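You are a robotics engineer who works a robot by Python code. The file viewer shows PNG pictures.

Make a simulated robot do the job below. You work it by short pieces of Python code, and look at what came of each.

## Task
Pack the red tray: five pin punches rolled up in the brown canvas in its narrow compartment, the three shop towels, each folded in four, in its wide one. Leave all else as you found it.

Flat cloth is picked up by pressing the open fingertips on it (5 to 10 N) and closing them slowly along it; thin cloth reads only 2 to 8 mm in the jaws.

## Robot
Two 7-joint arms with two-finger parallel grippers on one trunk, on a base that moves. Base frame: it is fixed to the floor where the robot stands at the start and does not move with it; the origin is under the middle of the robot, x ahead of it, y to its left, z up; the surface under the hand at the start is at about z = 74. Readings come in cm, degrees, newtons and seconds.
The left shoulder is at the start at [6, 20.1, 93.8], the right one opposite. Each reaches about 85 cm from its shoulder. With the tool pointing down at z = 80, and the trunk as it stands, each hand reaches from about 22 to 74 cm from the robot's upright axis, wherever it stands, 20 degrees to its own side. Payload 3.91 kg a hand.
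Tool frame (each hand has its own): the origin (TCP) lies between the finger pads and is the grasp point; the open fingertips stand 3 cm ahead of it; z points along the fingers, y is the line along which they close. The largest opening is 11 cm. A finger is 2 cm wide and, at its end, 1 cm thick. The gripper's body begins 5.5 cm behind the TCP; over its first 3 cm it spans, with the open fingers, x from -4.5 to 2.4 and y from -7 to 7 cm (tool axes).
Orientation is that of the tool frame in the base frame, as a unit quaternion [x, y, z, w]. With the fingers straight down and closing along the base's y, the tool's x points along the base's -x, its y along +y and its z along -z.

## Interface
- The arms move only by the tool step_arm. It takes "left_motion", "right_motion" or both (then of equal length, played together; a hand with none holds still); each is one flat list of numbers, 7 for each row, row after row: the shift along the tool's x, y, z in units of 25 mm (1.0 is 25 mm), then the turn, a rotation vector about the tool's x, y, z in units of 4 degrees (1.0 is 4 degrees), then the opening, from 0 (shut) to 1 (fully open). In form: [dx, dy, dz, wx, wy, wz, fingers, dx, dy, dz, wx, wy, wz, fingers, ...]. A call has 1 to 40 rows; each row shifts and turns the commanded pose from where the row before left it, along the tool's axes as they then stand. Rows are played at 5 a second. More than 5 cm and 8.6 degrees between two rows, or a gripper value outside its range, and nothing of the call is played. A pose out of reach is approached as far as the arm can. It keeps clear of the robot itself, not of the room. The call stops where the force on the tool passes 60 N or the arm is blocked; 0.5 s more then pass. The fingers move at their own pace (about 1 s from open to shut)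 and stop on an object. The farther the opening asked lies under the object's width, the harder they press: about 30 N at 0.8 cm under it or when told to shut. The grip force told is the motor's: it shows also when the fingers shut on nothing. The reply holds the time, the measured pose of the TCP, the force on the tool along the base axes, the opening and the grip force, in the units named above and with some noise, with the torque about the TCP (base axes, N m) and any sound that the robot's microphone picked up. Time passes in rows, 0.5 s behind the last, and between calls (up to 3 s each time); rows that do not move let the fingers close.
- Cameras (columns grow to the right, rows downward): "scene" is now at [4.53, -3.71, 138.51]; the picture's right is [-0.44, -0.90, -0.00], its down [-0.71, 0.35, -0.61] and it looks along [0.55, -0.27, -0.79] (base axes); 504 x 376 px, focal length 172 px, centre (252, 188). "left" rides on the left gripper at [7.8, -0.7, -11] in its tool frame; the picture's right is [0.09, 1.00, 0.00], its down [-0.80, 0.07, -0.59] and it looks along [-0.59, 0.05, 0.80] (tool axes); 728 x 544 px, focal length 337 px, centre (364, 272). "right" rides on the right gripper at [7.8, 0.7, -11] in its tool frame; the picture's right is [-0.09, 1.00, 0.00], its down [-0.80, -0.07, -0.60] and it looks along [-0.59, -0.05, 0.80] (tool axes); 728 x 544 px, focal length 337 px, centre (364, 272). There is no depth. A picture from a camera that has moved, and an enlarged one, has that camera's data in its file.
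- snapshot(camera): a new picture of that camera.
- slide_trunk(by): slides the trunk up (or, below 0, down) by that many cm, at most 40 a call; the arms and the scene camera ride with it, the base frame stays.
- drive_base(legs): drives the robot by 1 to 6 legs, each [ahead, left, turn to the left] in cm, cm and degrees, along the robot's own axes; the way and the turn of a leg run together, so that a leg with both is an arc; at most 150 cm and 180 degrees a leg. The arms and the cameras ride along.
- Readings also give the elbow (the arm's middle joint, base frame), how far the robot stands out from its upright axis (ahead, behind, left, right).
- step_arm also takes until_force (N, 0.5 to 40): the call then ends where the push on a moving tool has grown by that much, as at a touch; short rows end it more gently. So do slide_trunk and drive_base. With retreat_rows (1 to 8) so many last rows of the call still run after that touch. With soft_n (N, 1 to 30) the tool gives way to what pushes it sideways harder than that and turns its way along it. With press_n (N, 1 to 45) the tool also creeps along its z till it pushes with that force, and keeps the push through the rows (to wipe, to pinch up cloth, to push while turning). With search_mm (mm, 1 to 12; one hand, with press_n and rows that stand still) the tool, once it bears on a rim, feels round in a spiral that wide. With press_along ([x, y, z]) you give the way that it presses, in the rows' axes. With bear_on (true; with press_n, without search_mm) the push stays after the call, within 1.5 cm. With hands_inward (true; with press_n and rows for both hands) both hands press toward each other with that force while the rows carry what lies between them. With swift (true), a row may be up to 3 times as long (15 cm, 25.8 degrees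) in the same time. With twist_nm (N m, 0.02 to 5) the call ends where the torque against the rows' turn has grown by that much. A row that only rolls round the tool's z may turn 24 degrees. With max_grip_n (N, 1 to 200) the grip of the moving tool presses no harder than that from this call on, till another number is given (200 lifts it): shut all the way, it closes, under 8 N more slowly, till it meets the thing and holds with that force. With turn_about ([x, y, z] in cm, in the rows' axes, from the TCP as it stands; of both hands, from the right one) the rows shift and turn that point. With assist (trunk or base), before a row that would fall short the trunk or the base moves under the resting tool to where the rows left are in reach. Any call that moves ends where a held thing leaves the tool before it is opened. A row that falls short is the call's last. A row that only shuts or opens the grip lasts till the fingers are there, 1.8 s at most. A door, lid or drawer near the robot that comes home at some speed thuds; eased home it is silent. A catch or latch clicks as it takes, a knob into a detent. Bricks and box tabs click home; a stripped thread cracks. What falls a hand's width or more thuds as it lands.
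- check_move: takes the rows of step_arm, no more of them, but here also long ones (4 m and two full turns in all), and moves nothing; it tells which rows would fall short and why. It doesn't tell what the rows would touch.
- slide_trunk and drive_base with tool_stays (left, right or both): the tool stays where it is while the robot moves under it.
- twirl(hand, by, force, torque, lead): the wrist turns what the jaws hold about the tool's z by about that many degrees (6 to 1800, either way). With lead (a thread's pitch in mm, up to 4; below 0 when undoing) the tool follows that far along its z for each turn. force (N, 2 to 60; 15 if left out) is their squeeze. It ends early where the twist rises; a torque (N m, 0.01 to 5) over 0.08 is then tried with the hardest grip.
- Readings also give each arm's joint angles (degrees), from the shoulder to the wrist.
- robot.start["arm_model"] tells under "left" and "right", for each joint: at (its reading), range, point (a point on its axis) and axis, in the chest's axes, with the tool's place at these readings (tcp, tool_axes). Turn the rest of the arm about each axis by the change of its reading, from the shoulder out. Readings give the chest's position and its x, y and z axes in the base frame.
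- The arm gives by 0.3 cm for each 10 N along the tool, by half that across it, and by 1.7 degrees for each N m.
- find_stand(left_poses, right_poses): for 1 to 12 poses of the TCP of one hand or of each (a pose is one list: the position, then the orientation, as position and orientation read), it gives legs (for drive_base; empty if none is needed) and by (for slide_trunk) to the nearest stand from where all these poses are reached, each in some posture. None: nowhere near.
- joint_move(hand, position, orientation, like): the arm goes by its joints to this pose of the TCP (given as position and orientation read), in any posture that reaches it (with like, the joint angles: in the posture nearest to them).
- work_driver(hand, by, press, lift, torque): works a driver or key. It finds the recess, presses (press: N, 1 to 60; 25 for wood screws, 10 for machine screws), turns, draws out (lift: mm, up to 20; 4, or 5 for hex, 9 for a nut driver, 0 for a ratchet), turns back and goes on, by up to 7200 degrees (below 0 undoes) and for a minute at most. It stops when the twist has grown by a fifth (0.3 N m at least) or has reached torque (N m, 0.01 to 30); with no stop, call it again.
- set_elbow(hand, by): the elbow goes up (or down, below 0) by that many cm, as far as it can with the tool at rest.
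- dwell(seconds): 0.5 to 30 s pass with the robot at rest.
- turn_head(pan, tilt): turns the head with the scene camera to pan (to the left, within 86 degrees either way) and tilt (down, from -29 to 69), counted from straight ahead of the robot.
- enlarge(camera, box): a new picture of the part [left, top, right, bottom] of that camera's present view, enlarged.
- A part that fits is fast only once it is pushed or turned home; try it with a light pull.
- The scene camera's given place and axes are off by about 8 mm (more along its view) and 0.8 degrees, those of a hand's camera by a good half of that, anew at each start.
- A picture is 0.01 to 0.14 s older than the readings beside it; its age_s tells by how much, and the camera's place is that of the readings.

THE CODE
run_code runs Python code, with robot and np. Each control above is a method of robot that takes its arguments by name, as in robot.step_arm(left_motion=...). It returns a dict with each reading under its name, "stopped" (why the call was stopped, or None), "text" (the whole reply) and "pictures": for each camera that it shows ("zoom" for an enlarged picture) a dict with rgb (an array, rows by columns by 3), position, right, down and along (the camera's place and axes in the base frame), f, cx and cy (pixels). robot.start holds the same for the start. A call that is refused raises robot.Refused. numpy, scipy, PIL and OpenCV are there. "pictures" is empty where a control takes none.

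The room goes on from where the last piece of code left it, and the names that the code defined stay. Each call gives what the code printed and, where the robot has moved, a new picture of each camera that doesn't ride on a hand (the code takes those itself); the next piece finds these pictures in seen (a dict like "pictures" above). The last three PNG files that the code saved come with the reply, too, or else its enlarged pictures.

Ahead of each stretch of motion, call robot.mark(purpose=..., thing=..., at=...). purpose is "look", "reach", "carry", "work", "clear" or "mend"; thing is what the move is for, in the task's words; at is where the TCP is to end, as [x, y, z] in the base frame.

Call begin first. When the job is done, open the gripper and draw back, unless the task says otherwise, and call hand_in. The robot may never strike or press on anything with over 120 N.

Request:
begin()

```text
The code runs in /workdir/runs/start0.
clock: 0.0
left_position: [51.21, -4.57, 95.98]
left_orientation: [0.0, 1.0, 0.001, 0.0]
left_contact_force: [0.0, 0.0, 0.0]
left_ft_torque: [0.0, 0.0, 0.0]
left_gripper_width: 11.0
left_grip_force: 0.1
left_joint angles: [-37.1, 47.8, -5.1, 60.5, -13.0, 83.1, 36.1]
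left_elbow: [26.0, 13.7, 120.3]
right_position: [30.52, -32.51, 89.4]
right_orientation: [0.0, 1.0, 0.001, -0.001]
right_contact_force: [0.0, 0.0, 0.0]
right_ft_torque: [0.0, 0.0, 0.0]
right_gripper_width: 11.0
right_grip_force: 0.0
right_joint angles: [11.6, -4.5, -2.1, 121.7, -22.8, 59.9, -2.6]
right_elbow: [3.4, -31.2, 125.6]
trunk travel left (down, up): [-38.2, 20.8]
robot x, y, heading: [-0.32, 0.1, -0.1]
stands out: [56.0, 29.0, 30.0, 40.0]
chest position: [0.14, -0.09, 93.76]
chest axes: [[1.0, 0.0, -0.0015], [0.0, 1.0, 0.0009], [0.0015, -0.0009, 1.0]]
head pan, tilt: [-26.1, 52.1]
at 0 s; pictures: scene
```

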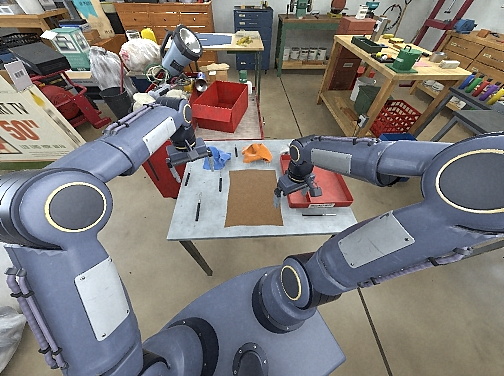

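```python
from PIL import Image
import json
print({k:v for k,v in robot.start.items() if k not in('pictures','text')})
def save(p,name):
    Image.fromarray(p['rgb']).save(name)
z=robot.enlarge(camera='scene',box=[160,120,370,260])
print(z['text'])
Z0=z['pictures']['zoom']
print({k:v for k,v in Z0.items() if k!='rgb'},Z0['rgb'].shape)
save(Z0,'z.png')
L0=robot.snapshot(camera='left')['pictures']['left'];save(L0,'l.png')
R0=robot.snapshot(camera='right')['pictures']['right'];save(R0,'r.png')
```

```text
{'stopped': None, 'clock': 0.0, 'left_position': [51.21, -4.57, 95.98], 'left_orientation': [0.0, 1.0, 0.001, 0.0], 'left_contact_force': [0.0, 0.0, 0.0], 'left_ft_torque': [0.0, 0.0, 0.0], 'left_gripper_width': 11.0, 'left_grip_force': 0.1, 'left_joint angles': [-37.1, 47.8, -5.1, 60.5, -13.0, 83.1, 36.1], 'left_elbow': [26.0, 13.7, 120.3], 'right_position': [30.52, -32.51, 89.4], 'right_orientation': [0.0, 1.0, 0.001, -0.001], 'right_contact_force': [0.0, 0.0, 0.0], 'right_ft_torque': [0.0, 0.0, 0.0], 'right_gripper_width': 11.0, 'right_grip_force': 0.0, 'right_joint angles': [11.6, -4.5, -2.1, 121.7, -22.8, 59.9, -2.6], 'right_elbow': [3.4, -31.2, 125.6], 'trunk travel left (down, up)': [-38.2, 20.8], 'robot x, y, heading': [-0.32, 0.1, -0.1], 'stands out': [56.0, 29.0, 30.0, 40.0], 'chest position': [0.14, -0.09, 93.76], 'chest axes': [[1.0, 0.0, -0.0015], [0.0, 1.0, 0.0009], [0.0015, -0.0009, 1.0]], 'head pan, tilt': [-26.1, 52.1], 'arm_model': {'left': {'at': [-37.06, 47.81, -5.14, 60.5, -13.02, 83.14, 36.07], 'range': [[-129.0, 129.0], [-84.0, 118.0], [-147.0, 147.0], [2.0, 152.0], [-164.0, 164.0], [-115.0, 115.0], [-172.0, 172.0]], 'point': [[5.88, 14.7, -15.1], [5.86, 20.23, 0.01], [11.84, 18.32, 7.97], [25.8, 13.86, 26.55], [33.82, 8.02, 25.38], [50.85, -4.38, 22.91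], [50.87, -4.38, 15.91]], 'axis': [[-0.0014, 0.3438, 0.9391], [0.603, 0.7494, -0.2734], [-0.5901, 0.1884, -0.785], [0.5526, 0.8032, -0.2226], [-0.8029, 0.5846, 0.1165], [0.5887, 0.8083, 0.0012], [-0.0031, 0.0007, 1.0]], 'slides': [False, False, False, False, False, False, False], 'tcp': [50.92, -4.39, 2.41], 'tool_axes': [[-1.0, 0.0, -0.0031], [0.0, 1.0, -0.0007], [0.0031, -0.0007, -1.0]]}, 'right': {'at': [11.61, -4.53, -2.05, 121.69, -22.83, 59.95, -2.63], 'range': [[-129.0, 129.0], [-84.0, 118.0], [-147.0, 147.0], [2.0, 152.0], [-164.0, 164.0], [-115.0, 115.0], [-172.0, 172.0]], 'point': [[5.88, -14.55, -15.07], [5.86, -20.05, 0.05], [5.06, -23.36, 9.6], [3.19, -31.07, 31.89], [11.84, -31.47, 26.91], [30.2, -32.32, 16.32], [30.21, -32.33, 9.32]], 'axis': [[0.0014, 0.342, -0.9397], [0.2007, 0.9205, 0.3353], [-0.0788, -0.326, 0.9421], [0.2356, 0.9121, 0.3354], [0.8657, -0.0401, -0.4991], [0.0458, 0.999, -0.0009], [0.002, -0.0009, -1.0]], 'slides': [False, False, False, False, False, False, False], 'tcp': [30.24, -32.34, -4.18], 'tool_axes': [[-1.0, 0.0, -0.002], [0.0, 1.0, -0.001], [0.002, -0.0009, -1.0]]}}}
2.40 times; it has an f, cx and cy of its own
{'position': array([  4.53,  -3.71, 138.51]), 'right': array([-4.398e-01, -8.981e-01, -2.000e-04]), 'down': array([-0.7096,  0.3476, -0.613 ]), 'along': array([ 0.5506, -0.2695, -0.7901]), 'f': 412.9, 'cx': 220.8, 'cy': 183.2, 'age_s': 0.111} (376, 504, 3)
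at 0 s; pictures: z.png, l.png, r.png
```

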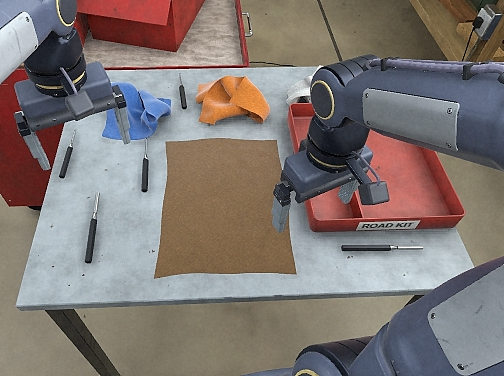

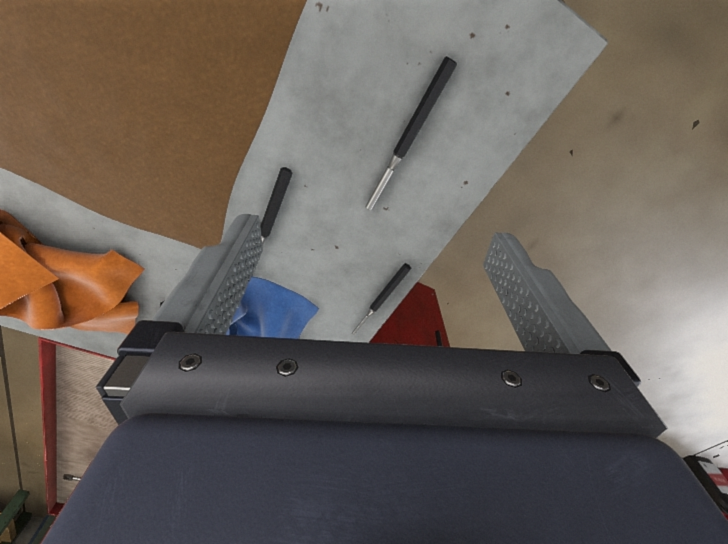

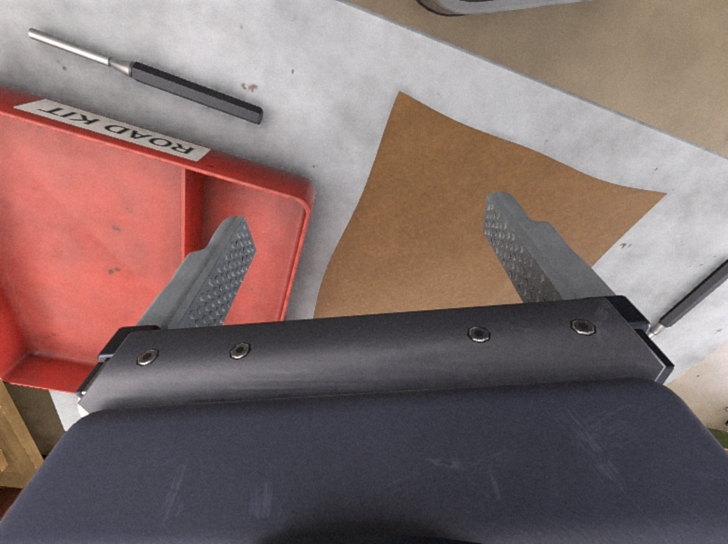

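```python
import cv2
from scipy.spatial.transform import Rotation as Rot
def ray(p,u,v):
    d=np.array(p['along'])+np.array(p['right'])*(u-p['cx'])/p['f']+np.array(p['down'])*(v-p['cy'])/p['f']
    return d/np.linalg.norm(d)
def bp(p,u,v,z=74):
    d=ray(p,u,v);o=np.array(p['position']);return o+d*(z-o[2])/d[2]
def proj(p,X):
    X=np.asarray(X,float)-np.array(p['position'])
    a=X@np.array(p['along'])
    return np.stack([p['cx']+p['f']*(X@np.array(p['right']))/a,p['cy']+p['f']*(X@np.array(p['down']))/a],-1)
zs=[]
for i,box in enumerate([[170,135,254,198],[230,130,314,193],[275,135,365,225]]):
    z=robot.enlarge(camera='scene',box=box)['pictures']['zoom'];zs.append(z)
    Image.fromarray(z['rgb']).resize((1008,752),Image.LANCZOS).save(f'z{i}.png')
for nm,uv in dict(tl=(15,307),tr=(470,285),c1=(166,141),c2=(277,140),c3=(297,274),c4=(155,277)).items(): print(nm,bp(Z0,*uv).round(1))
```

```text
tl [41.4 15.  74. ]
tr [ 12.1 -53.5  74. ]
c1 [ 65.  -20.2  74. ]
c2 [ 54.7 -41.8  74. ]
c3 [ 26.4 -28.7  74. ]
c4 [36.4 -7.  74. ]
at 0 s; pictures: z0.png, z1.png, z2.png
```

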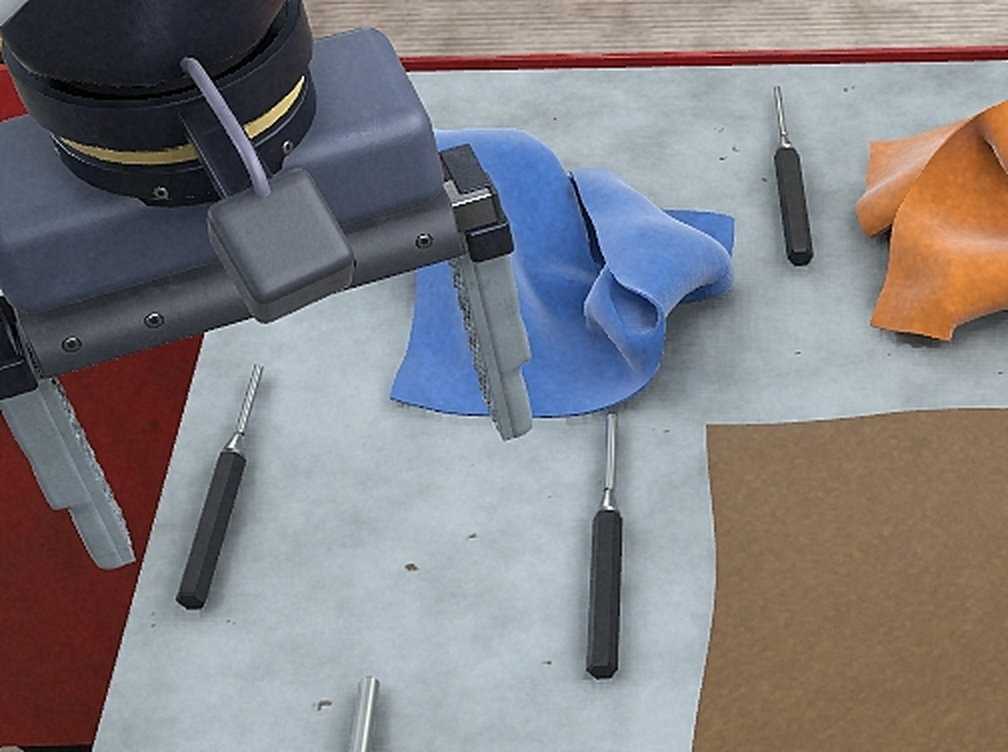

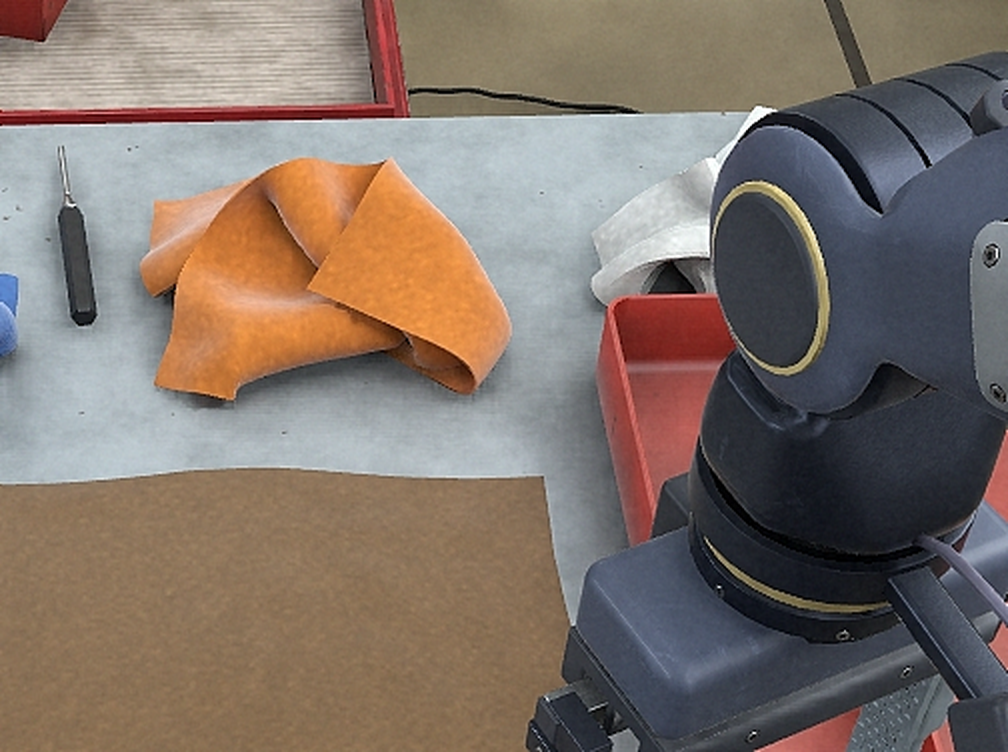

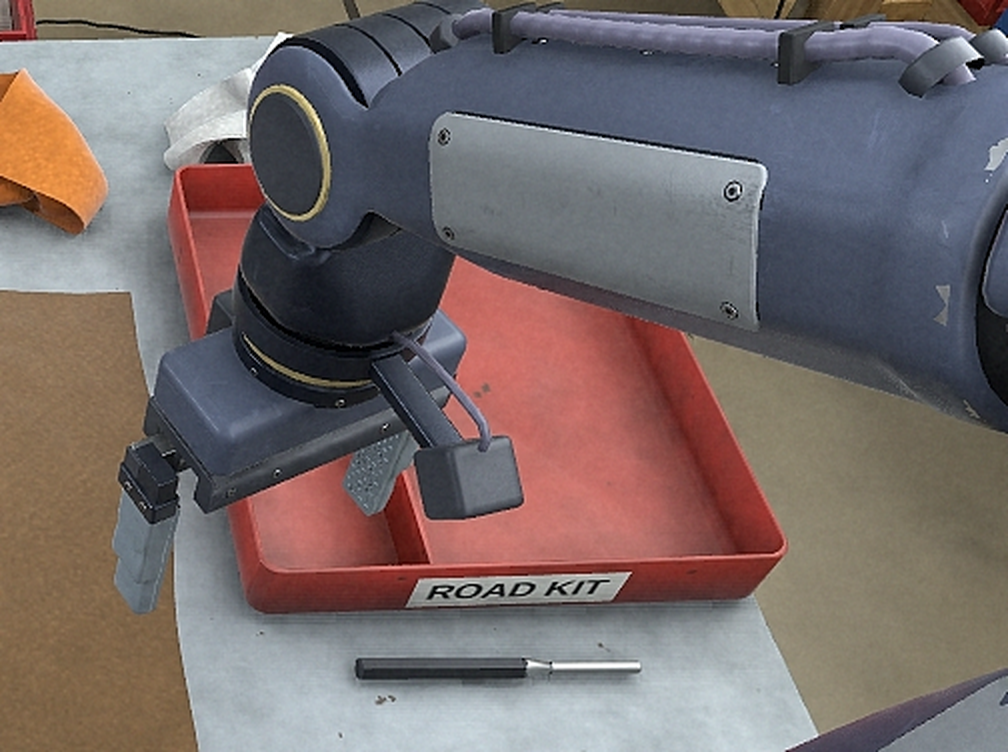

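```python
TH=np.radians(-23.2)
EU=np.array([np.cos(TH),np.sin(TH),0]);EV=np.array([-np.sin(TH),np.cos(TH),0])
def W(u,v,z=74): return EU*u+EV*v+np.array([0,0,z])
def T(X): X=np.asarray(X,float);return np.array([X@EU,X@EV,X[2]])
def ortho(p,u0,u1,v0,v1,z=74,s=12,grid=5,name=None):
    # image: up = +u, left = +v
    H=int((u1-u0)*s);Wd=int((v1-v0)*s)
    uu=u1-(np.arange(H)+.5)/s;vv=v1-(np.arange(Wd)+.5)/s
    U,V=np.meshgrid(uu,vv,indexing='ij')
    X=U[...,None]*EU+V[...,None]*EV+np.array([0,0,z])
    q=proj(p,X).astype(np.float32)
    front=((X-np.array(p['position']))@np.array(p['along']))>0
    im=cv2.remap(np.ascontiguousarray(p['rgb']),q[...,0]-.5,q[...,1]-.5,cv2.INTER_CUBIC)
    im[~front]=0
    im=np.ascontiguousarray(im)
    if grid:
        ov=im.copy()
        for u in np.arange(np.ceil(u0/grid)*grid,u1,grid):
            y=int((u1-u)*s);cv2.line(ov,(0,y),(Wd,y),(255,255,0),1)
        for v in np.arange(np.ceil(v0/grid)*grid,v1,grid):
            x=int((v1-v)*s);cv2.line(ov,(x,0),(x,H),(255,255,0),1)
        im=cv2.addWeighted(ov,.35,im,.65,0)
        for u in np.arange(np.ceil(u0/grid)*grid,u1,grid):
            y=int((u1-u)*s);cv2.putText(im,f'{u:g}',(2,y-2),0,.45,(255,255,0),1,cv2.LINE_AA)
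        for v in np.arange(np.ceil(v0/grid)*grid,v1,grid):
            x=int((v1-v)*s);cv2.putText(im,f'{v:g}',(x+2,12),0,.45,(255,255,0),1,cv2.LINE_AA)
    if name: Image.fromarray(im).save(name)
    return im
ortho(Z0,28,98,-52,36,name='o.png')
ortho(L0,28,98,-52,36,name='ol.png')
ortho(R0,28,98,-52,36,name='or.png');
```

```text
at 0 s; pictures: o.png, ol.png, or.png
```

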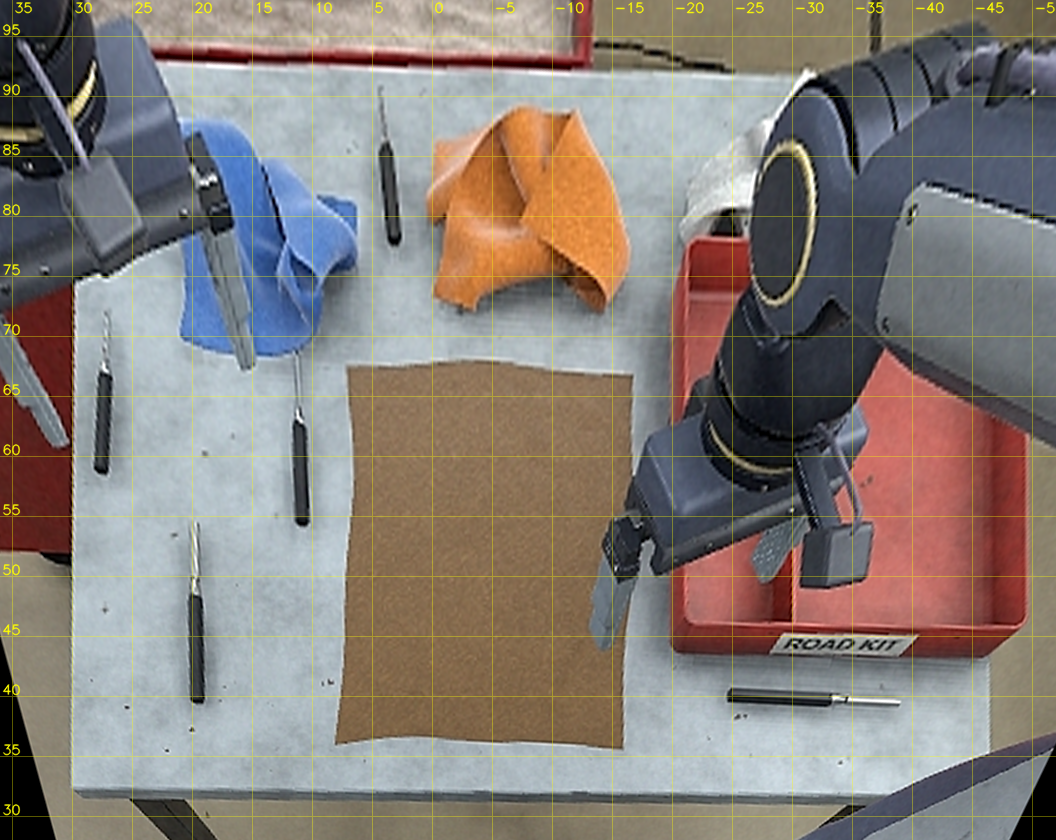

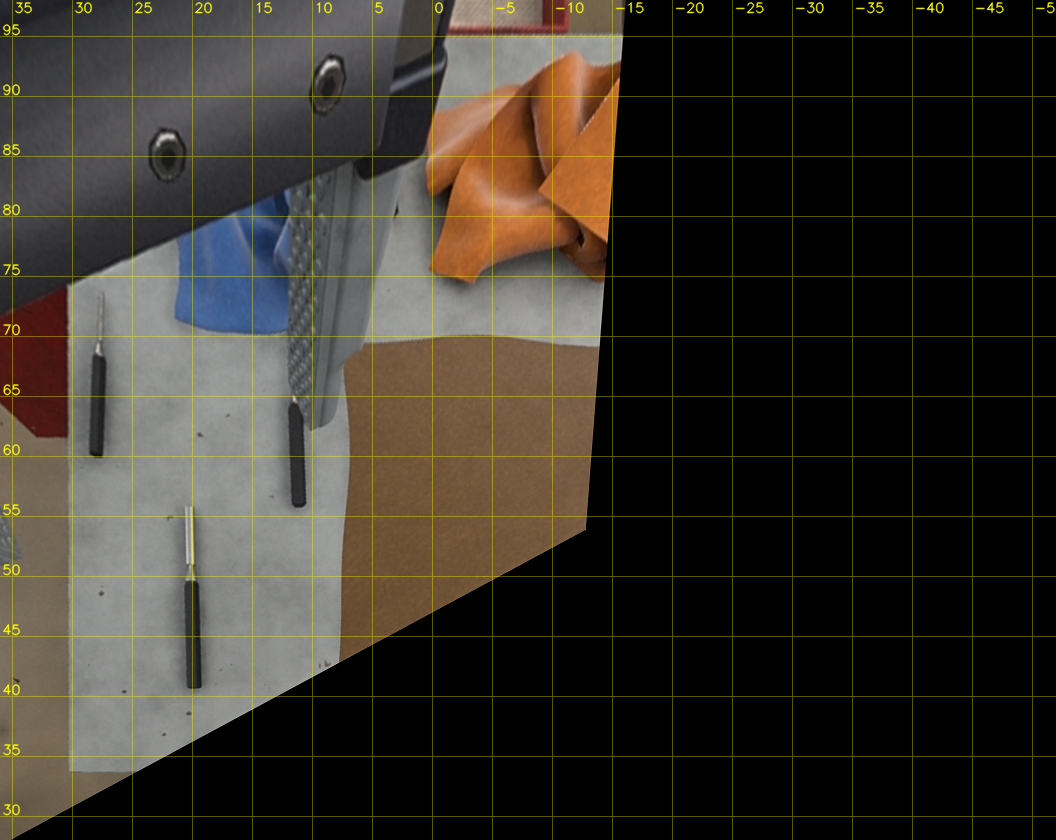

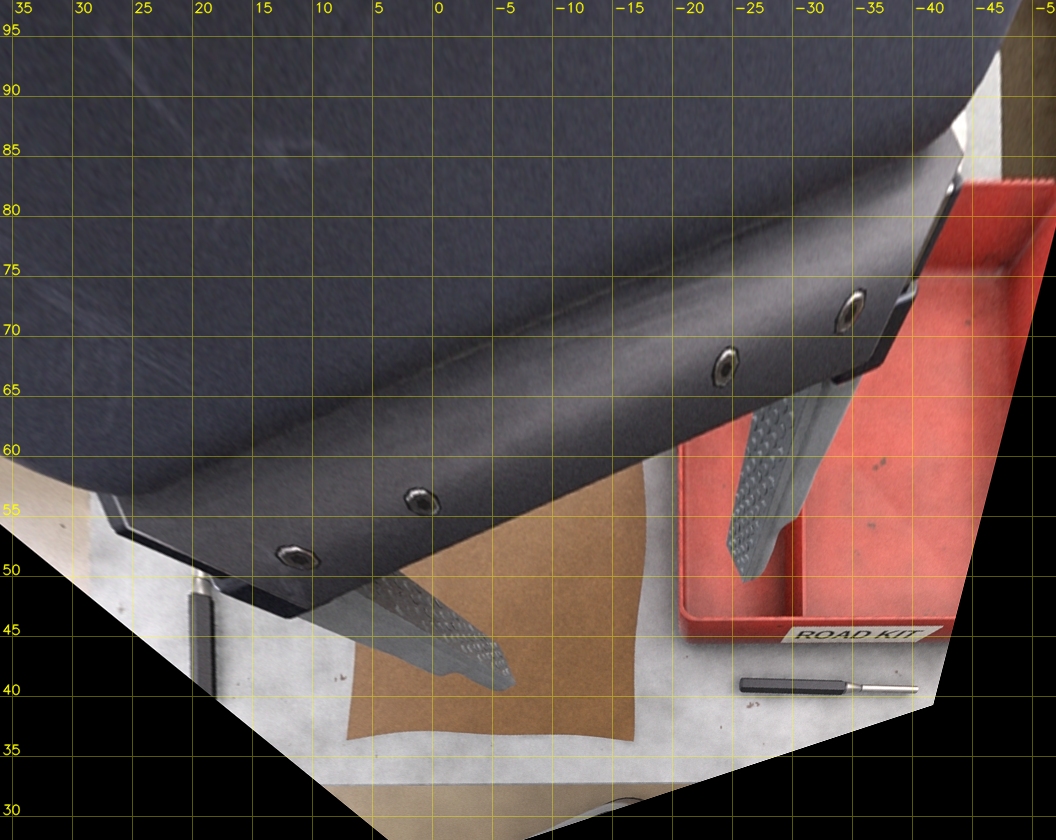

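```python
S0=robot.snapshot(camera='scene')['pictures']['scene']
Image.fromarray(S0['rgb']).resize((1512,1128),Image.LANCZOS).save('s.png')
print('leg foot',T(bp(S0,211,275,0)))
for z in (20,30,40): print('base corner',z,bp(S0,345,357,z),bp(S0,318,310,z))
def Rtool(yaw=0,pitch=0,roll=0):
    # yaw about z relative to table axes; pitch>0: fingers lean toward +u(own ahead); roll>0: fingers lean toward own left
    R0=Rot.from_quat([0,1,0,0])
    return Rot.from_euler('z',np.degrees(TH)+yaw,degrees=True)*Rot.from_euler('y',-pitch,degrees=True)*Rot.from_euler('x',roll,degrees=True)*R0
def pose(u,v,z,R): return list(W(u,v,z))+list(R.as_quat())
print(robot.find_stand(left_poses=[pose(83,4,77,Rtool()),pose(45,20,77,Rtool()),pose(65,28,77,Rtool())],right_poses=[pose(41,-30,77,Rtool(90)),pose(85,-30,77,Rtool()),pose(40,-5,77,Rtool(90))])['text'])
```

```text
leg foot [33.99955137 27.00050066  0.        ]
base corner 20 [-28.1481919  -38.90800541  20.        ] [ -7.18729467 -39.27184262  20.        ]
base corner 30 [-25.39077127 -35.93796023  30.        ] [ -6.19857686 -36.27109647  30.        ]
base corner 40 [-22.63335064 -32.96791505  40.        ] [ -5.20985906 -33.27035032  40.        ]
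legs: [[22.5, -22.5, 0.0], [0.0, 0.0, -15.0]]
by: -30.0
at 0 s; pictures: scene, s.png
```

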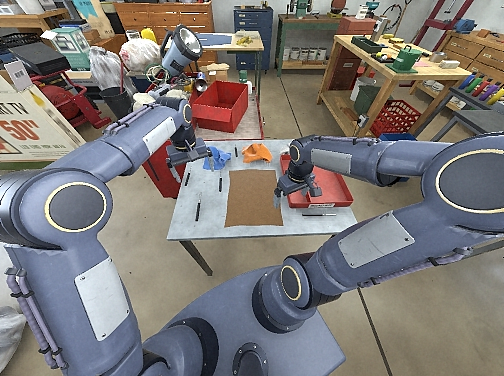

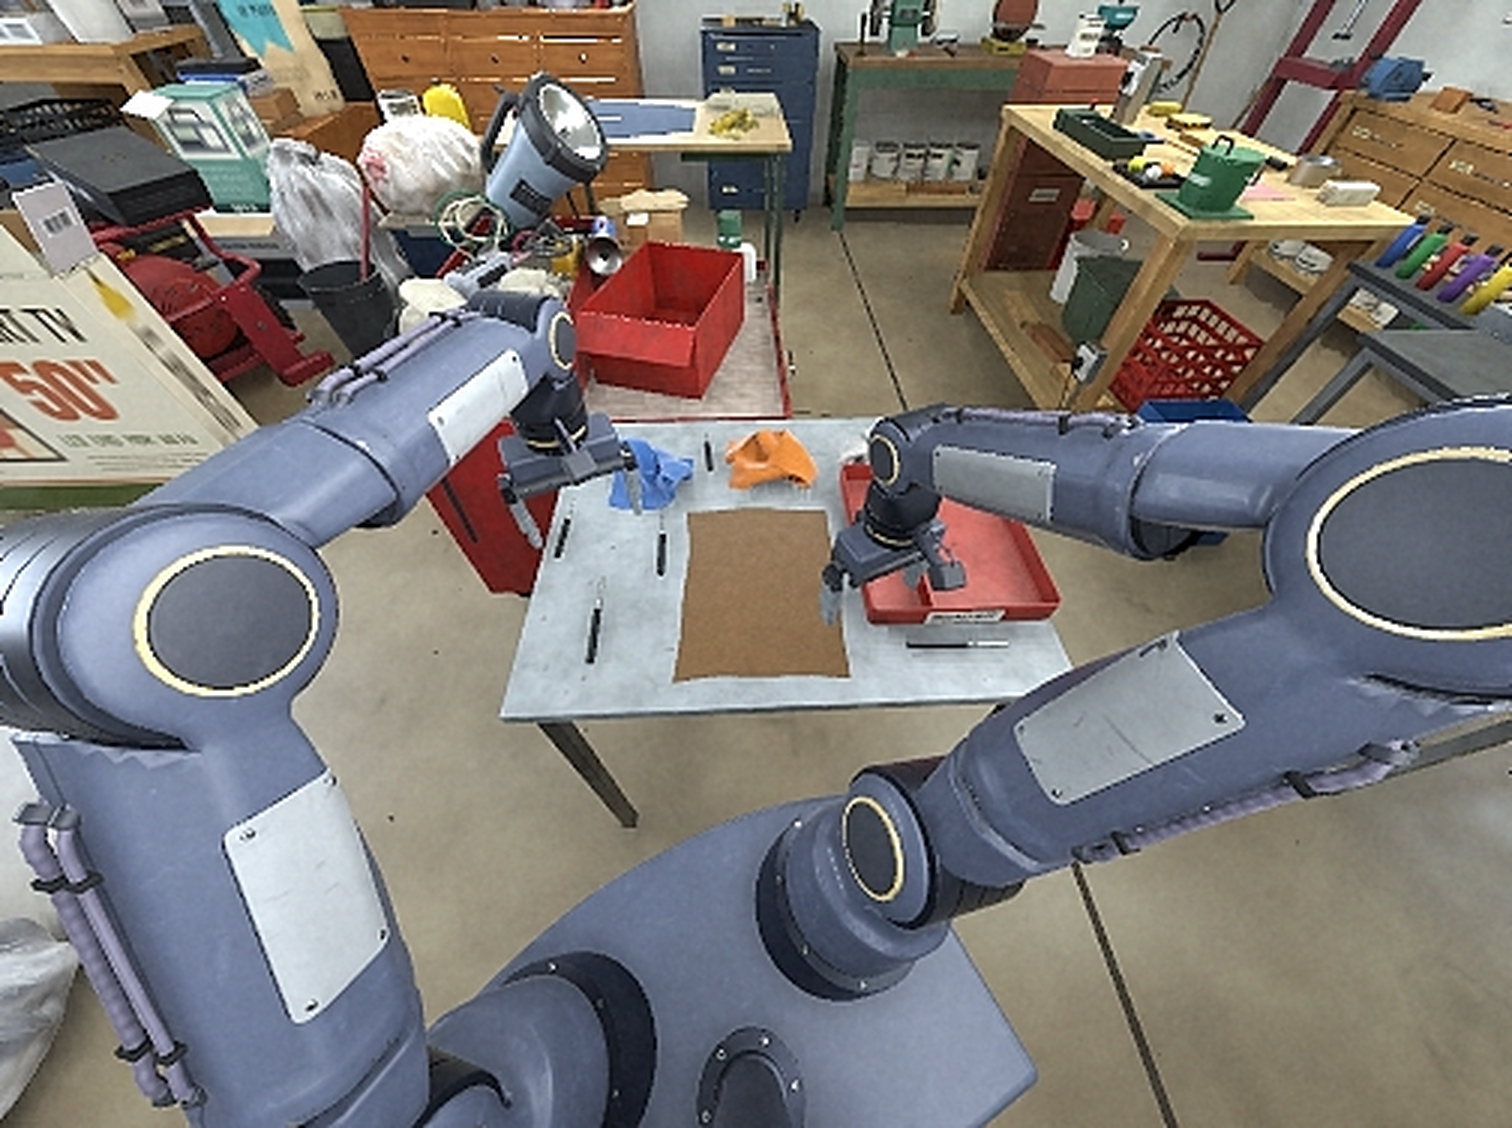

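```python
for z in (74,78):
    print(z,[bp(S0,u/3,v/3,z).round(1)[:2].tolist() for u,v in [(500,970),(570,910),(650,860),(740,820),(830,797),(950,925),(1035,1075)]])
am=robot.start['arm_model']
def fk(h,q):
    m=am[h];Rm=np.eye(3);t=np.zeros(3);pts=[]
    for i in range(7):
        p=np.array(m['point'][i]);a=np.array(m['axis'][i]);a=a/np.linalg.norm(a)
        pts.append(Rm@p+t)
        Ri=Rot.from_rotvec(a*np.radians(q[i]-m['at'][i])).as_matrix()
        t=t+Rm@(p-Ri@p);Rm=Rm@Ri
    return Rm@np.array(m['tcp'])+t,Rm@np.array(m['tool_axes']).T,np.array(pts)
for h in('left','right'):
    P=np.array(am[h]['point']);print(np.linalg.norm(P[3]-P[1]),np.linalg.norm(P[5]-P[3]),np.linalg.norm(np.array(am[h]['tcp'])-P[5]))
```

```text
74 [[15.2, 19.1], [17.1, 11.7], [17.8, 2.7], [17.1, -7.8], [14.6, -18.3], [-1.3, -23.0], [-13.5, -22.7]]
78 [[14.6, 17.7], [16.3, 10.8], [16.9, 2.3], [16.3, -7.5], [14.0, -17.4], [-1.0, -21.8], [-12.3, -21.5]]
33.80165824334659 31.2001554483307 20.50012195085678
33.798741100816166 31.201402212080147 20.50004878042977
at 0 s; pictures: none, as the robot has not moved
```

```python
import time, os
print(os.cpu_count())
from scipy.optimize import least_squares
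def ik(h,pos_c,R_c,q0=None):
    m=am[h];lo=np.array(m['range'])[:,0]+3;hi=np.array(m['range'])[:,1]-3
    q0=np.clip(np.array(m['at'] if q0 is None else q0,float),lo+.1,hi-.1)
    def f(q):
        p,Rm,_=fk(h,q)
        return np.r_[p-pos_c,Rot.from_matrix(Rm@R_c.T).as_rotvec()*20,(q-q0)*.002]
    r=least_squares(f,q0,bounds=(lo,hi),max_nfev=60)
    return r.x,np.linalg.norm(r.fun[:6])
def reach(h,u,v,z,R,stand=(11,-8,93.8),q0=None):
    Rb=Rot.from_euler('z',TH).as_matrix()
    return ik(h,np.array([u-stand[0],v-stand[1],z-stand[2]]),Rb.T@R.as_matrix(),q0)
for nm,h,a in [('far punch','left',(83.5,4,77,Rtool(0,15))),('far punch','left',(83.5,4,77,Rtool(0,25))),('p','left',(45,20,77,Rtool())),('p','left',(64,28,77,Rtool())),
  ('place','left',(60,-4,77,Rtool(-90))),('place','left',(60,-4,77,Rtool(90))),('p','right',(41,-30,77,Rtool(90))),('p','right',(41,-30,77,Rtool(-90))),('place','right',(60,-4,77,Rtool(90))),('place','right',(60,-4,77,Rtool(-90))),
  ('white','right',(83,-26,77,Rtool(0,20)))]:
    q,e=reach(h,*a);print(nm,h,a[:3],q.round(),round(e,2))
```

```text
2
far punch left (83.5, 4, 77) [-10.  73.  -7.  35. -17.  60.  13.] 0.0
far punch left (83.5, 4, 77) [-12.  67.  -9.  51. -22.  41.  19.] 0.0
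p left (45, 20, 77) [ -5.  20. -19. 126. -25.  32.   8.] 0.0
p left (64, 28, 77) [ 10.  42. -10.  80. -16.  54.  -8.] 0.0
place left (60, -4, 77) [-12.  51.  13.  89. -36.  54. -44.] 0.0
place left (60, -4, 77) [-42.  55. -33.  89.  11.  48. 103.] 0.0
p right (41, -30, 77) [ 12.  18.  12. 136. -45.  34. -51.] 0.0
p right (41, -30, 77) [-38.  24. -45. 136.  -7.  25.  93.] 0.0
place right (60, -4, 77) [-19.  58.  15.  81. -36.  58. -37.] 0.0
place right (60, -4, 77) [-42.  59. -22.  81.   1.  52. 118.] 0.0
white right (83, -26, 77) [ -3.  65.  -2.  49. -24.  49.  13.] 0.0
at 0 s; pictures: none, as the robot has not moved
```

```python
ST=dict(robot.start)
def upd(r,show=True):
    for k,v in r.items():
        if k not in('pictures','text'): ST[k]=v
    if show: brief(r)
    return r
def ypr(R):
    M=(Rot.from_euler('z',-TH)*R).as_matrix();return M[:,2].round(2),M[:,1].round(2)
def brief(r):
    s=f"t={r.get('clock')} stop={r.get('stopped')}"
    for h in('left','right'):
        if h+'_position' in r:
            z,y=ypr(Rot.from_quat(r[h+'_orientation']))
            s+=f"\n {h}: uvz={T(r[h+'_position']).round(2)} z={z} y={y} F={T(r[h+'_contact_force']).round(1)} w={r[h+'_gripper_width']} g={r[h+'_grip_force']} q={np.round(r[h+'_joint angles']).astype(int).tolist()}"
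    ex=[l for l in r.get('text','').split('\n') if not l.startswith(('left_','right_','clock','trunk travel','robot x','stands out','chest ','head pan'))]
    print(s,'\n ',ex,'chest z',r.get('chest position',[0,0,0])[2])
x0,y0,h0=ST['robot x, y, heading']
th=TH-np.radians(h0)
V=np.array([[np.sin(th)/th,-(1-np.cos(th))/th],[(1-np.cos(th))/th,np.sin(th)/th]])
a,l=np.linalg.solve(V,W(10.5,-8)[:2]-np.array([x0,y0]))
print(a,l)
robot.mark(purpose='reach',thing='pin punches',at=list(W(41,-40,89.4)))
t0=time.time()
r=upd(robot.drive_base(legs=[[float(a),float(l),float(np.degrees(th))]]))
print(r['text'])
r=upd(robot.turn_head(pan=0,tilt=55),False)
print(time.time()-t0)
```

```text
9.063032056414752 -10.05737025654953
t=1.9 stop=None
 left: uvz=[ 62.05 -12.34  96.  ] z=[-0.  0. -1.] y=[-0.  1.  0.] F=[0.  0.  0.1] w=11.0 g=0.0 q=[-37, 48, -5, 60, -13, 83, 36]
 right: uvz=[ 41.43 -40.3   89.39] z=[-0.  0. -1.] y=[-0.  1.  0.] F=[0.1 0.1 0. ] w=11.0 g=0.0 q=[12, -4, -2, 122, -23, 60, -3] 
  [] chest z 93.76
clock: 1.9
left_position: [52.17, -35.79, 96.0]
left_orientation: [0.199, 0.98, 0.001, -0.001]
left_contact_force: [0.0, 0.0, 0.1]
left_ft_torque: [0.0, 0.01, -0.01]
left_gripper_width: 11.0
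left_grip_force: 0.0
left_joint angles: [-37.1, 47.9, -5.1, 60.2, -13.0, 83.3, 36.1]
left_elbow: [36.11, -9.1, 120.2]
right_position: [22.2, -53.36, 89.39]
right_orientation: [0.199, 0.98, 0.001, -0.001]
right_contact_force: [0.1, 0.1, 0.0]
right_ft_torque: [-0.02, 0.01, 0.0]
right_gripper_width: 11.0
right_grip_force: 0.0
right_joint angles: [11.6, -4.5, -2.1, 121.6, -22.8, 60.0, -2.7]
right_elbow: [-2.2, -41.5, 125.6]
trunk travel left (down, up): [-38.2, 20.8]
robot x, y, heading: [6.75, -11.62, -23.1]
stands out: [56.0, 29.0, 30.0, 40.0]
chest position: [6.95, -11.62, 93.76]
chest axes: [[0.9202, -0.3915, -0.0017], [0.3915, 0.9202, 0.0011], [0.0011, -0.0016, 1.0]]
head pan, tilt: [-26.1, 52.1]
1.9197142124176025
at 3 s; pictures: scene
```

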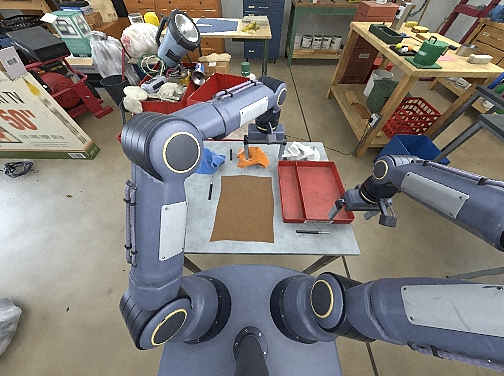

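```python
def snap(c): return robot.snapshot(camera=c)['pictures'][c]
def zoom(c,box): return robot.enlarge(camera=c,box=[int(b) for b in box])['pictures']['zoom']
def big(p,name,k=2): 
    h,w=p['rgb'].shape[:2];Image.fromarray(p['rgb']).resize((int(w*k),int(h*k)),Image.LANCZOS).save(name)
Z1=zoom('scene',[180,125,370,267]);big(Z1,'z.png')
L1=snap('left');R1=snap('right')
big(L1,'l.png',1.5);big(R1,'r.png',1.5)
```

```text
at 3 s; pictures: z.png, l.png, r.png
```

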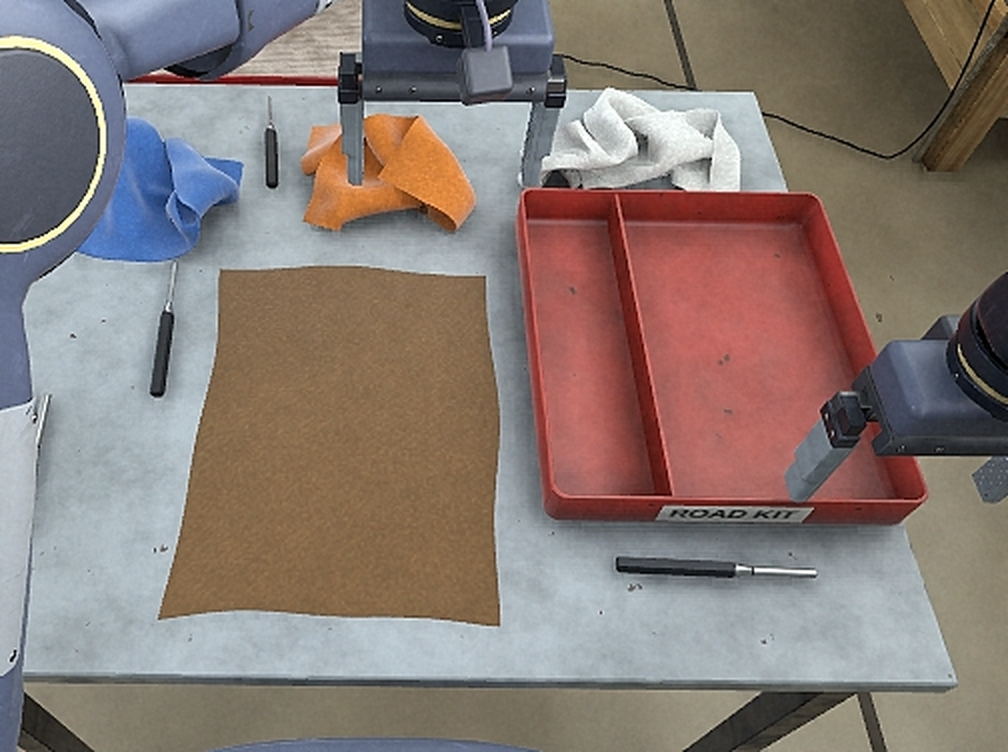

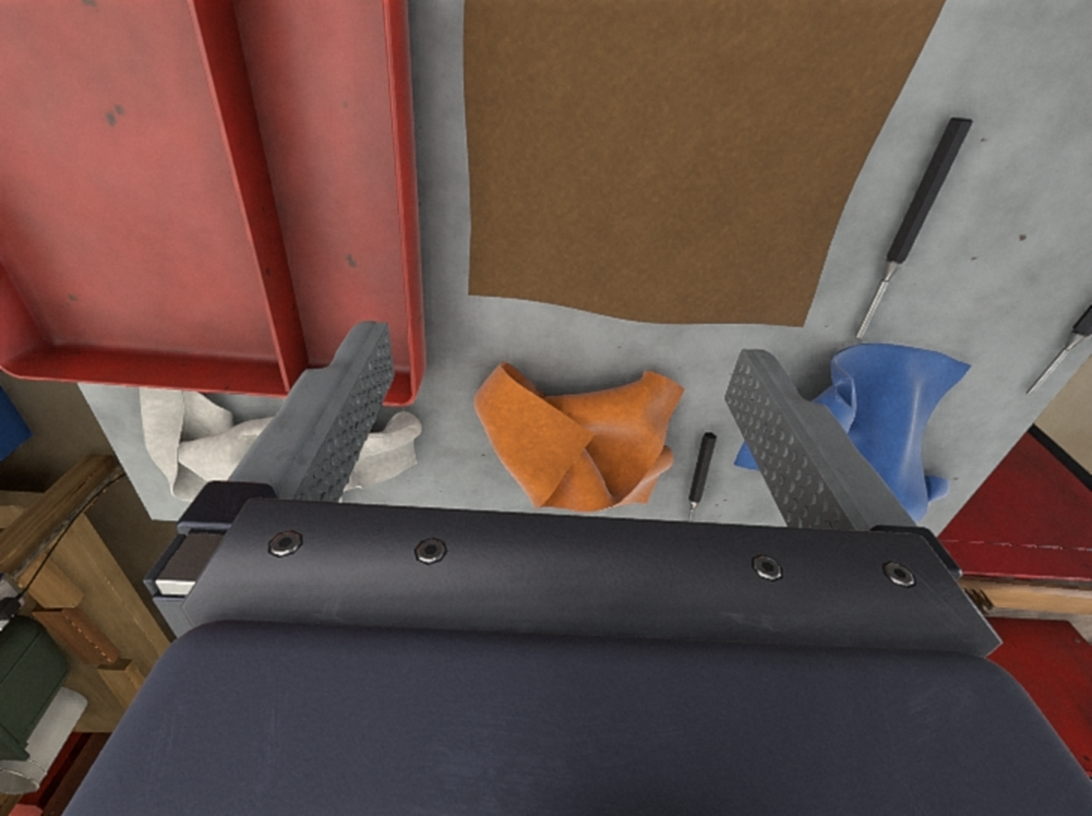

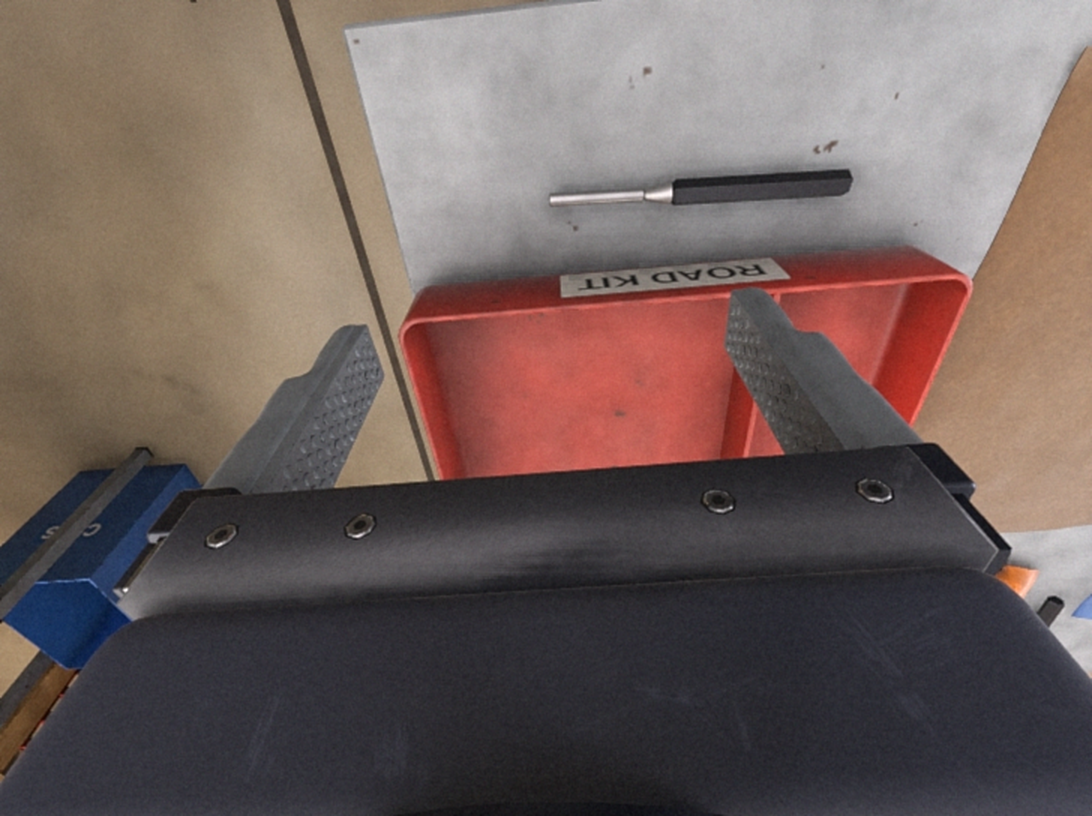

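```python
def camM(p): return np.array([p['right'],p['down'],p['along']]).T
def corr(p,e):
    M=camM(p);M2=M@Rot.from_rotvec(np.radians(e[3:])).as_matrix()
    q=dict(p);q['position']=np.array(p['position'])+M@e[:3];q['right'],q['down'],q['along']=M2.T;return q
OBS=[]
def ob(name,cam,p,u,v,k=1): OBS.append((name,cam,p,np.array([u,v])/k))
ob('A','scene',zs[0],706,424,2);ob('B','scene',zs[1],544,476,2);ob('C','scene',Z0,297,274.5);ob('D','scene',Z0,154.5,277.5)
ob('A','scene',Z1,219,270,2);ob('B','scene',Z1,486,277,2);ob('C','scene',Z1,500,626,2);ob('D','scene',Z1,158,619,2)
ob('A','left',L1,803,327,1.5);ob('B','left',L1,469,294,1.5);ob('C','right',R0,400,91);ob('D','right',R0,667,193)
ob('FL','scene',Z0,16,306);ob('FL','left',L0,606,42);ob('FR','scene',Z1,958,680,2);ob('FR','right',R1,346,30,1.5);ob('BR','scene',Z1,755,92,2);ob('BR','left',L1,150,518,1.5)
ob('s1','scene',Z1,634,587,2);ob('s1','right',R0,251,87);ob('s1','right',R1,825,148,1.5);ob('s1','scene',zs[2],385,699,2)
ob('s2','left',L0,466,182);ob('s2','left',L1,1022,238,1.5);ob('s2','scene',zs[0],411,567,2);ob('s2','scene',Z1,73,336,2)
ob('s3','left',L0,322,7);ob('s3','right',R0,626,245);ob('s3','scene',Z1,161,549,2)
ob('*t1','scene',Z1,724,360,2);ob('*t1','left',L1,114,115,1.5);ob('*t1','right',R0,113,270)
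ob('*t2','scene',Z1,727,412,2);ob('*t2','right',R1,619,413,1.5);ob('*t2','right',R0,115,228)
ob('*p5t','scene',Z1,817,573,2);ob('*p5t','right',R0,29,33);ob('*p5t','right',R1,550,200,1.5);ob('*p5t','scene',zs[2],641,666,2)
ob('*p2t','scene',Z1,175,263,2);ob('*p2t','left',L1,858,337,1.5);ob('*p2t','scene',zs[0],613,413,2)
ob('*p3t','left',L0,353,332);ob('*p3t','left',L1,1029,392,1.5);ob('*p3t','scene',zs[0],259,365,2)
ob('*oc','scene',zs[1],308,288,2);ob('*oc','left',L1,591,433,1.5);ob('*oc','left',L0,57,279);ob('*oc','scene',Z1,378,173,2)
def toolcam(h,p,st):
    Rt=Rot.from_quat(st[h+'_orientation']).as_matrix();q=dict(p)
    q['position']=Rt.T@(np.array(p['position'])-np.array(st[h+'_position']))
    for k in('right','down','along'): q[k]=Rt.T@np.array(p[k])
    return q
TC={'left':toolcam('left',L1,ST),'right':toolcam('right',R1,ST)}
SCREW={'left':np.array([(285,544),(430,551),(767,567),(899,574)])/1.5,'right':np.array([(220,536),(360,525),(718,501),(874,489)])/1.5}
def calib(zprior=(74,1)):
    names=sorted({o[0] for o in OBS});X0=[]
    for n in names:
        o=[o for o in OBS if o[0]==n][0];X0.append(bp(o[2],*o[3]))
    def unpack(x): return dict(scene=x[:6],left=x[6:12],right=x[12:18]),x[18],x[19:23],x[23:].reshape(-1,3)
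    def f(x):
        E,zt,sc,X=unpack(x);res=[]
        for n,c,p,uv in OBS: res+=list((proj(corr(p,E[c]),X[names.index(n)])-uv)/.8)
        for i,n in enumerate(names):
            if n[0]!='*': res.append((X[i,2]-zt)/.05)
        for h in TC:
            P=np.array([[sc[0],y,sc[1]] for y in(-sc[2],-sc[3],sc[3],sc[2])])
            res+=list((proj(corr(TC[h],E[h]),P)-SCREW[h]).ravel()/1.0)
        res+=[(sc[0]-2.4)/.15,(zt-zprior[0])/zprior[1]]
        res+=list(E['scene']/[.5,.5,.8,.5,.5,.5])+list(E['left']/.3)+list(E['right']/.3)
        return np.array(res)
    r=least_squares(f,np.r_[np.zeros(18),74,2.4,-6.5,5.5,3,np.ravel(X0)],loss='soft_l1')
    E,zt,sc,X=unpack(r.x);return E,zt,sc,dict(zip(names,X)),r
E,zt,sc,LM,rr=calib()
print({k:v.round(2) for k,v in E.items()},zt,sc,rr.cost)
for n in LM: print(n,T(LM[n]).round(2))
print(np.round(rr.fun[:2*len(OBS)].reshape(-1,2),1).tolist())
```

```text
{'scene': array([-0.39, -0.38, -0.1 ,  0.32,  0.61, -0.37]), 'left': array([-0.58, -0.59, -0.27,  0.11,  0.16,  0.34]), 'right': array([-0.04,  0.14,  0.15, -0.17, -0.15,  0.67])} 73.60512914791356 [ 2.42382032 -6.26487544  4.45331296  2.44252633] 261.6216737847913
*oc [77.78 -7.75 76.81]
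*p2t [69.18 10.71 74.3 ]
*p3t [72.77 26.49 74.23]
*p5t [ 40.39 -39.98  74.37]
*t1 [ 59.39 -37.53  73.79]
*t2 [ 54.1  -36.67  74.03]
A [69.03  6.77 73.61]
B [ 68.55 -17.59  73.6 ]
BR [ 94.29 -48.2   73.6 ]
C [ 36.53 -16.59  73.61]
D [36.89  7.7  73.62]
FL [33.26 29.64 73.59]
FR [ 32.92 -47.96  73.61]
s1 [ 39.47 -26.64  73.59]
s2 [61.39 18.64 73.59]
s3 [42.14  8.25 73.61]
[[-0.4, 0.2], [-0.3, 0.1], [-1.0, -0.0], [-0.7, 1.4], [0.2, -0.8], [-0.2, -1.0], [-0.2, 0.2], [-0.0, -0.1], [-0.3, -0.3], [-0.5, -0.3], [-0.4, -0.1], [-0.5, 0.0], [0.9, -0.9], [0.6, 0.0], [-0.5, 1.2], [-0.2, 0.3], [-0.6, 0.2], [-0.3, 0.2], [0.2, 0.1], [-0.5, 0.2], [0.5, -0.0], [-0.0, 0.1], [-161.3, 80.9], [0.1, -1.6], [-0.3, 0.1], [-0.2, -0.1], [0.5, -0.3], [-0.5, 0.1], [-0.0, -0.3], [0.9, -0.1], [-0.1, -0.0], [0.5, 0.1], [1.7, -0.2], [0.1, 0.1], [0.4, -0.1], [-0.0, -0.4], [0.4, -0.9], [-0.1, 0.4], [0.1, -0.6], [0.1, -0.5], [0.1, 0.0], [0.0, 0.3], [-0.5, 1.8], [0.1, 0.0], [-0.0, 0.9], [0.8, -0.9], [1.4, 0.7], [0.5, -0.8], [0.5, 2.3]]
at 3 s; pictures: none, as the robot has not moved
```

```python
OBS[22]=('s2','left',L0,np.array([312.,248.]))
E,zt,sc,LM,rr=calib()
print({k:v.round(2) for k,v in E.items()},zt,sc,rr.cost)
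for n in LM: print(n,T(LM[n]).round(2))
def C(p,c): return corr(p,E[c])
ortho(C(L0,'left'),36,76,4,34,z=zt+.55,s=24,grid=2,name='a.png')
ortho(C(L1,'left'),52,96,-20,32,z=zt+.55,s=20,grid=2,name='b.png')
ortho(C(R1,'right'),31,50,-50,-14,z=zt+.55,s=28,grid=2,name='c.png');
```

```text
{'scene': array([-0.32, -0.51, -0.03,  0.3 ,  0.57, -0.28]), 'left': array([-0.54, -0.51, -0.2 ,  0.14,  0.09,  0.41]), 'right': array([-0.04,  0.2 ,  0.21, -0.18, -0.13,  0.69])} 73.64013239687401 [ 2.44585146 -6.34785236  4.36073418  2.39168164] 49.93796792619031
*oc [77.91 -7.78 76.76]
*p2t [69.28 10.67 74.35]
*p3t [72.92 26.49 74.21]
*p5t [ 40.49 -39.98  74.3 ]
*t1 [ 59.43 -37.49  73.81]
*t2 [ 54.22 -36.67  73.97]
A [69.13  6.74 73.65]
B [ 68.6  -17.6   73.64]
BR [ 94.25 -48.17  73.64]
C [ 36.61 -16.57  73.65]
D [36.98  7.71 73.66]
FL [33.37 29.68 73.63]
FR [ 33.01 -47.94  73.65]
s1 [ 39.55 -26.63  73.61]
s2 [61.59 18.6  73.64]
s3 [42.22  8.28 73.64]
at 3 s; pictures: a.png, b.png, c.png
```

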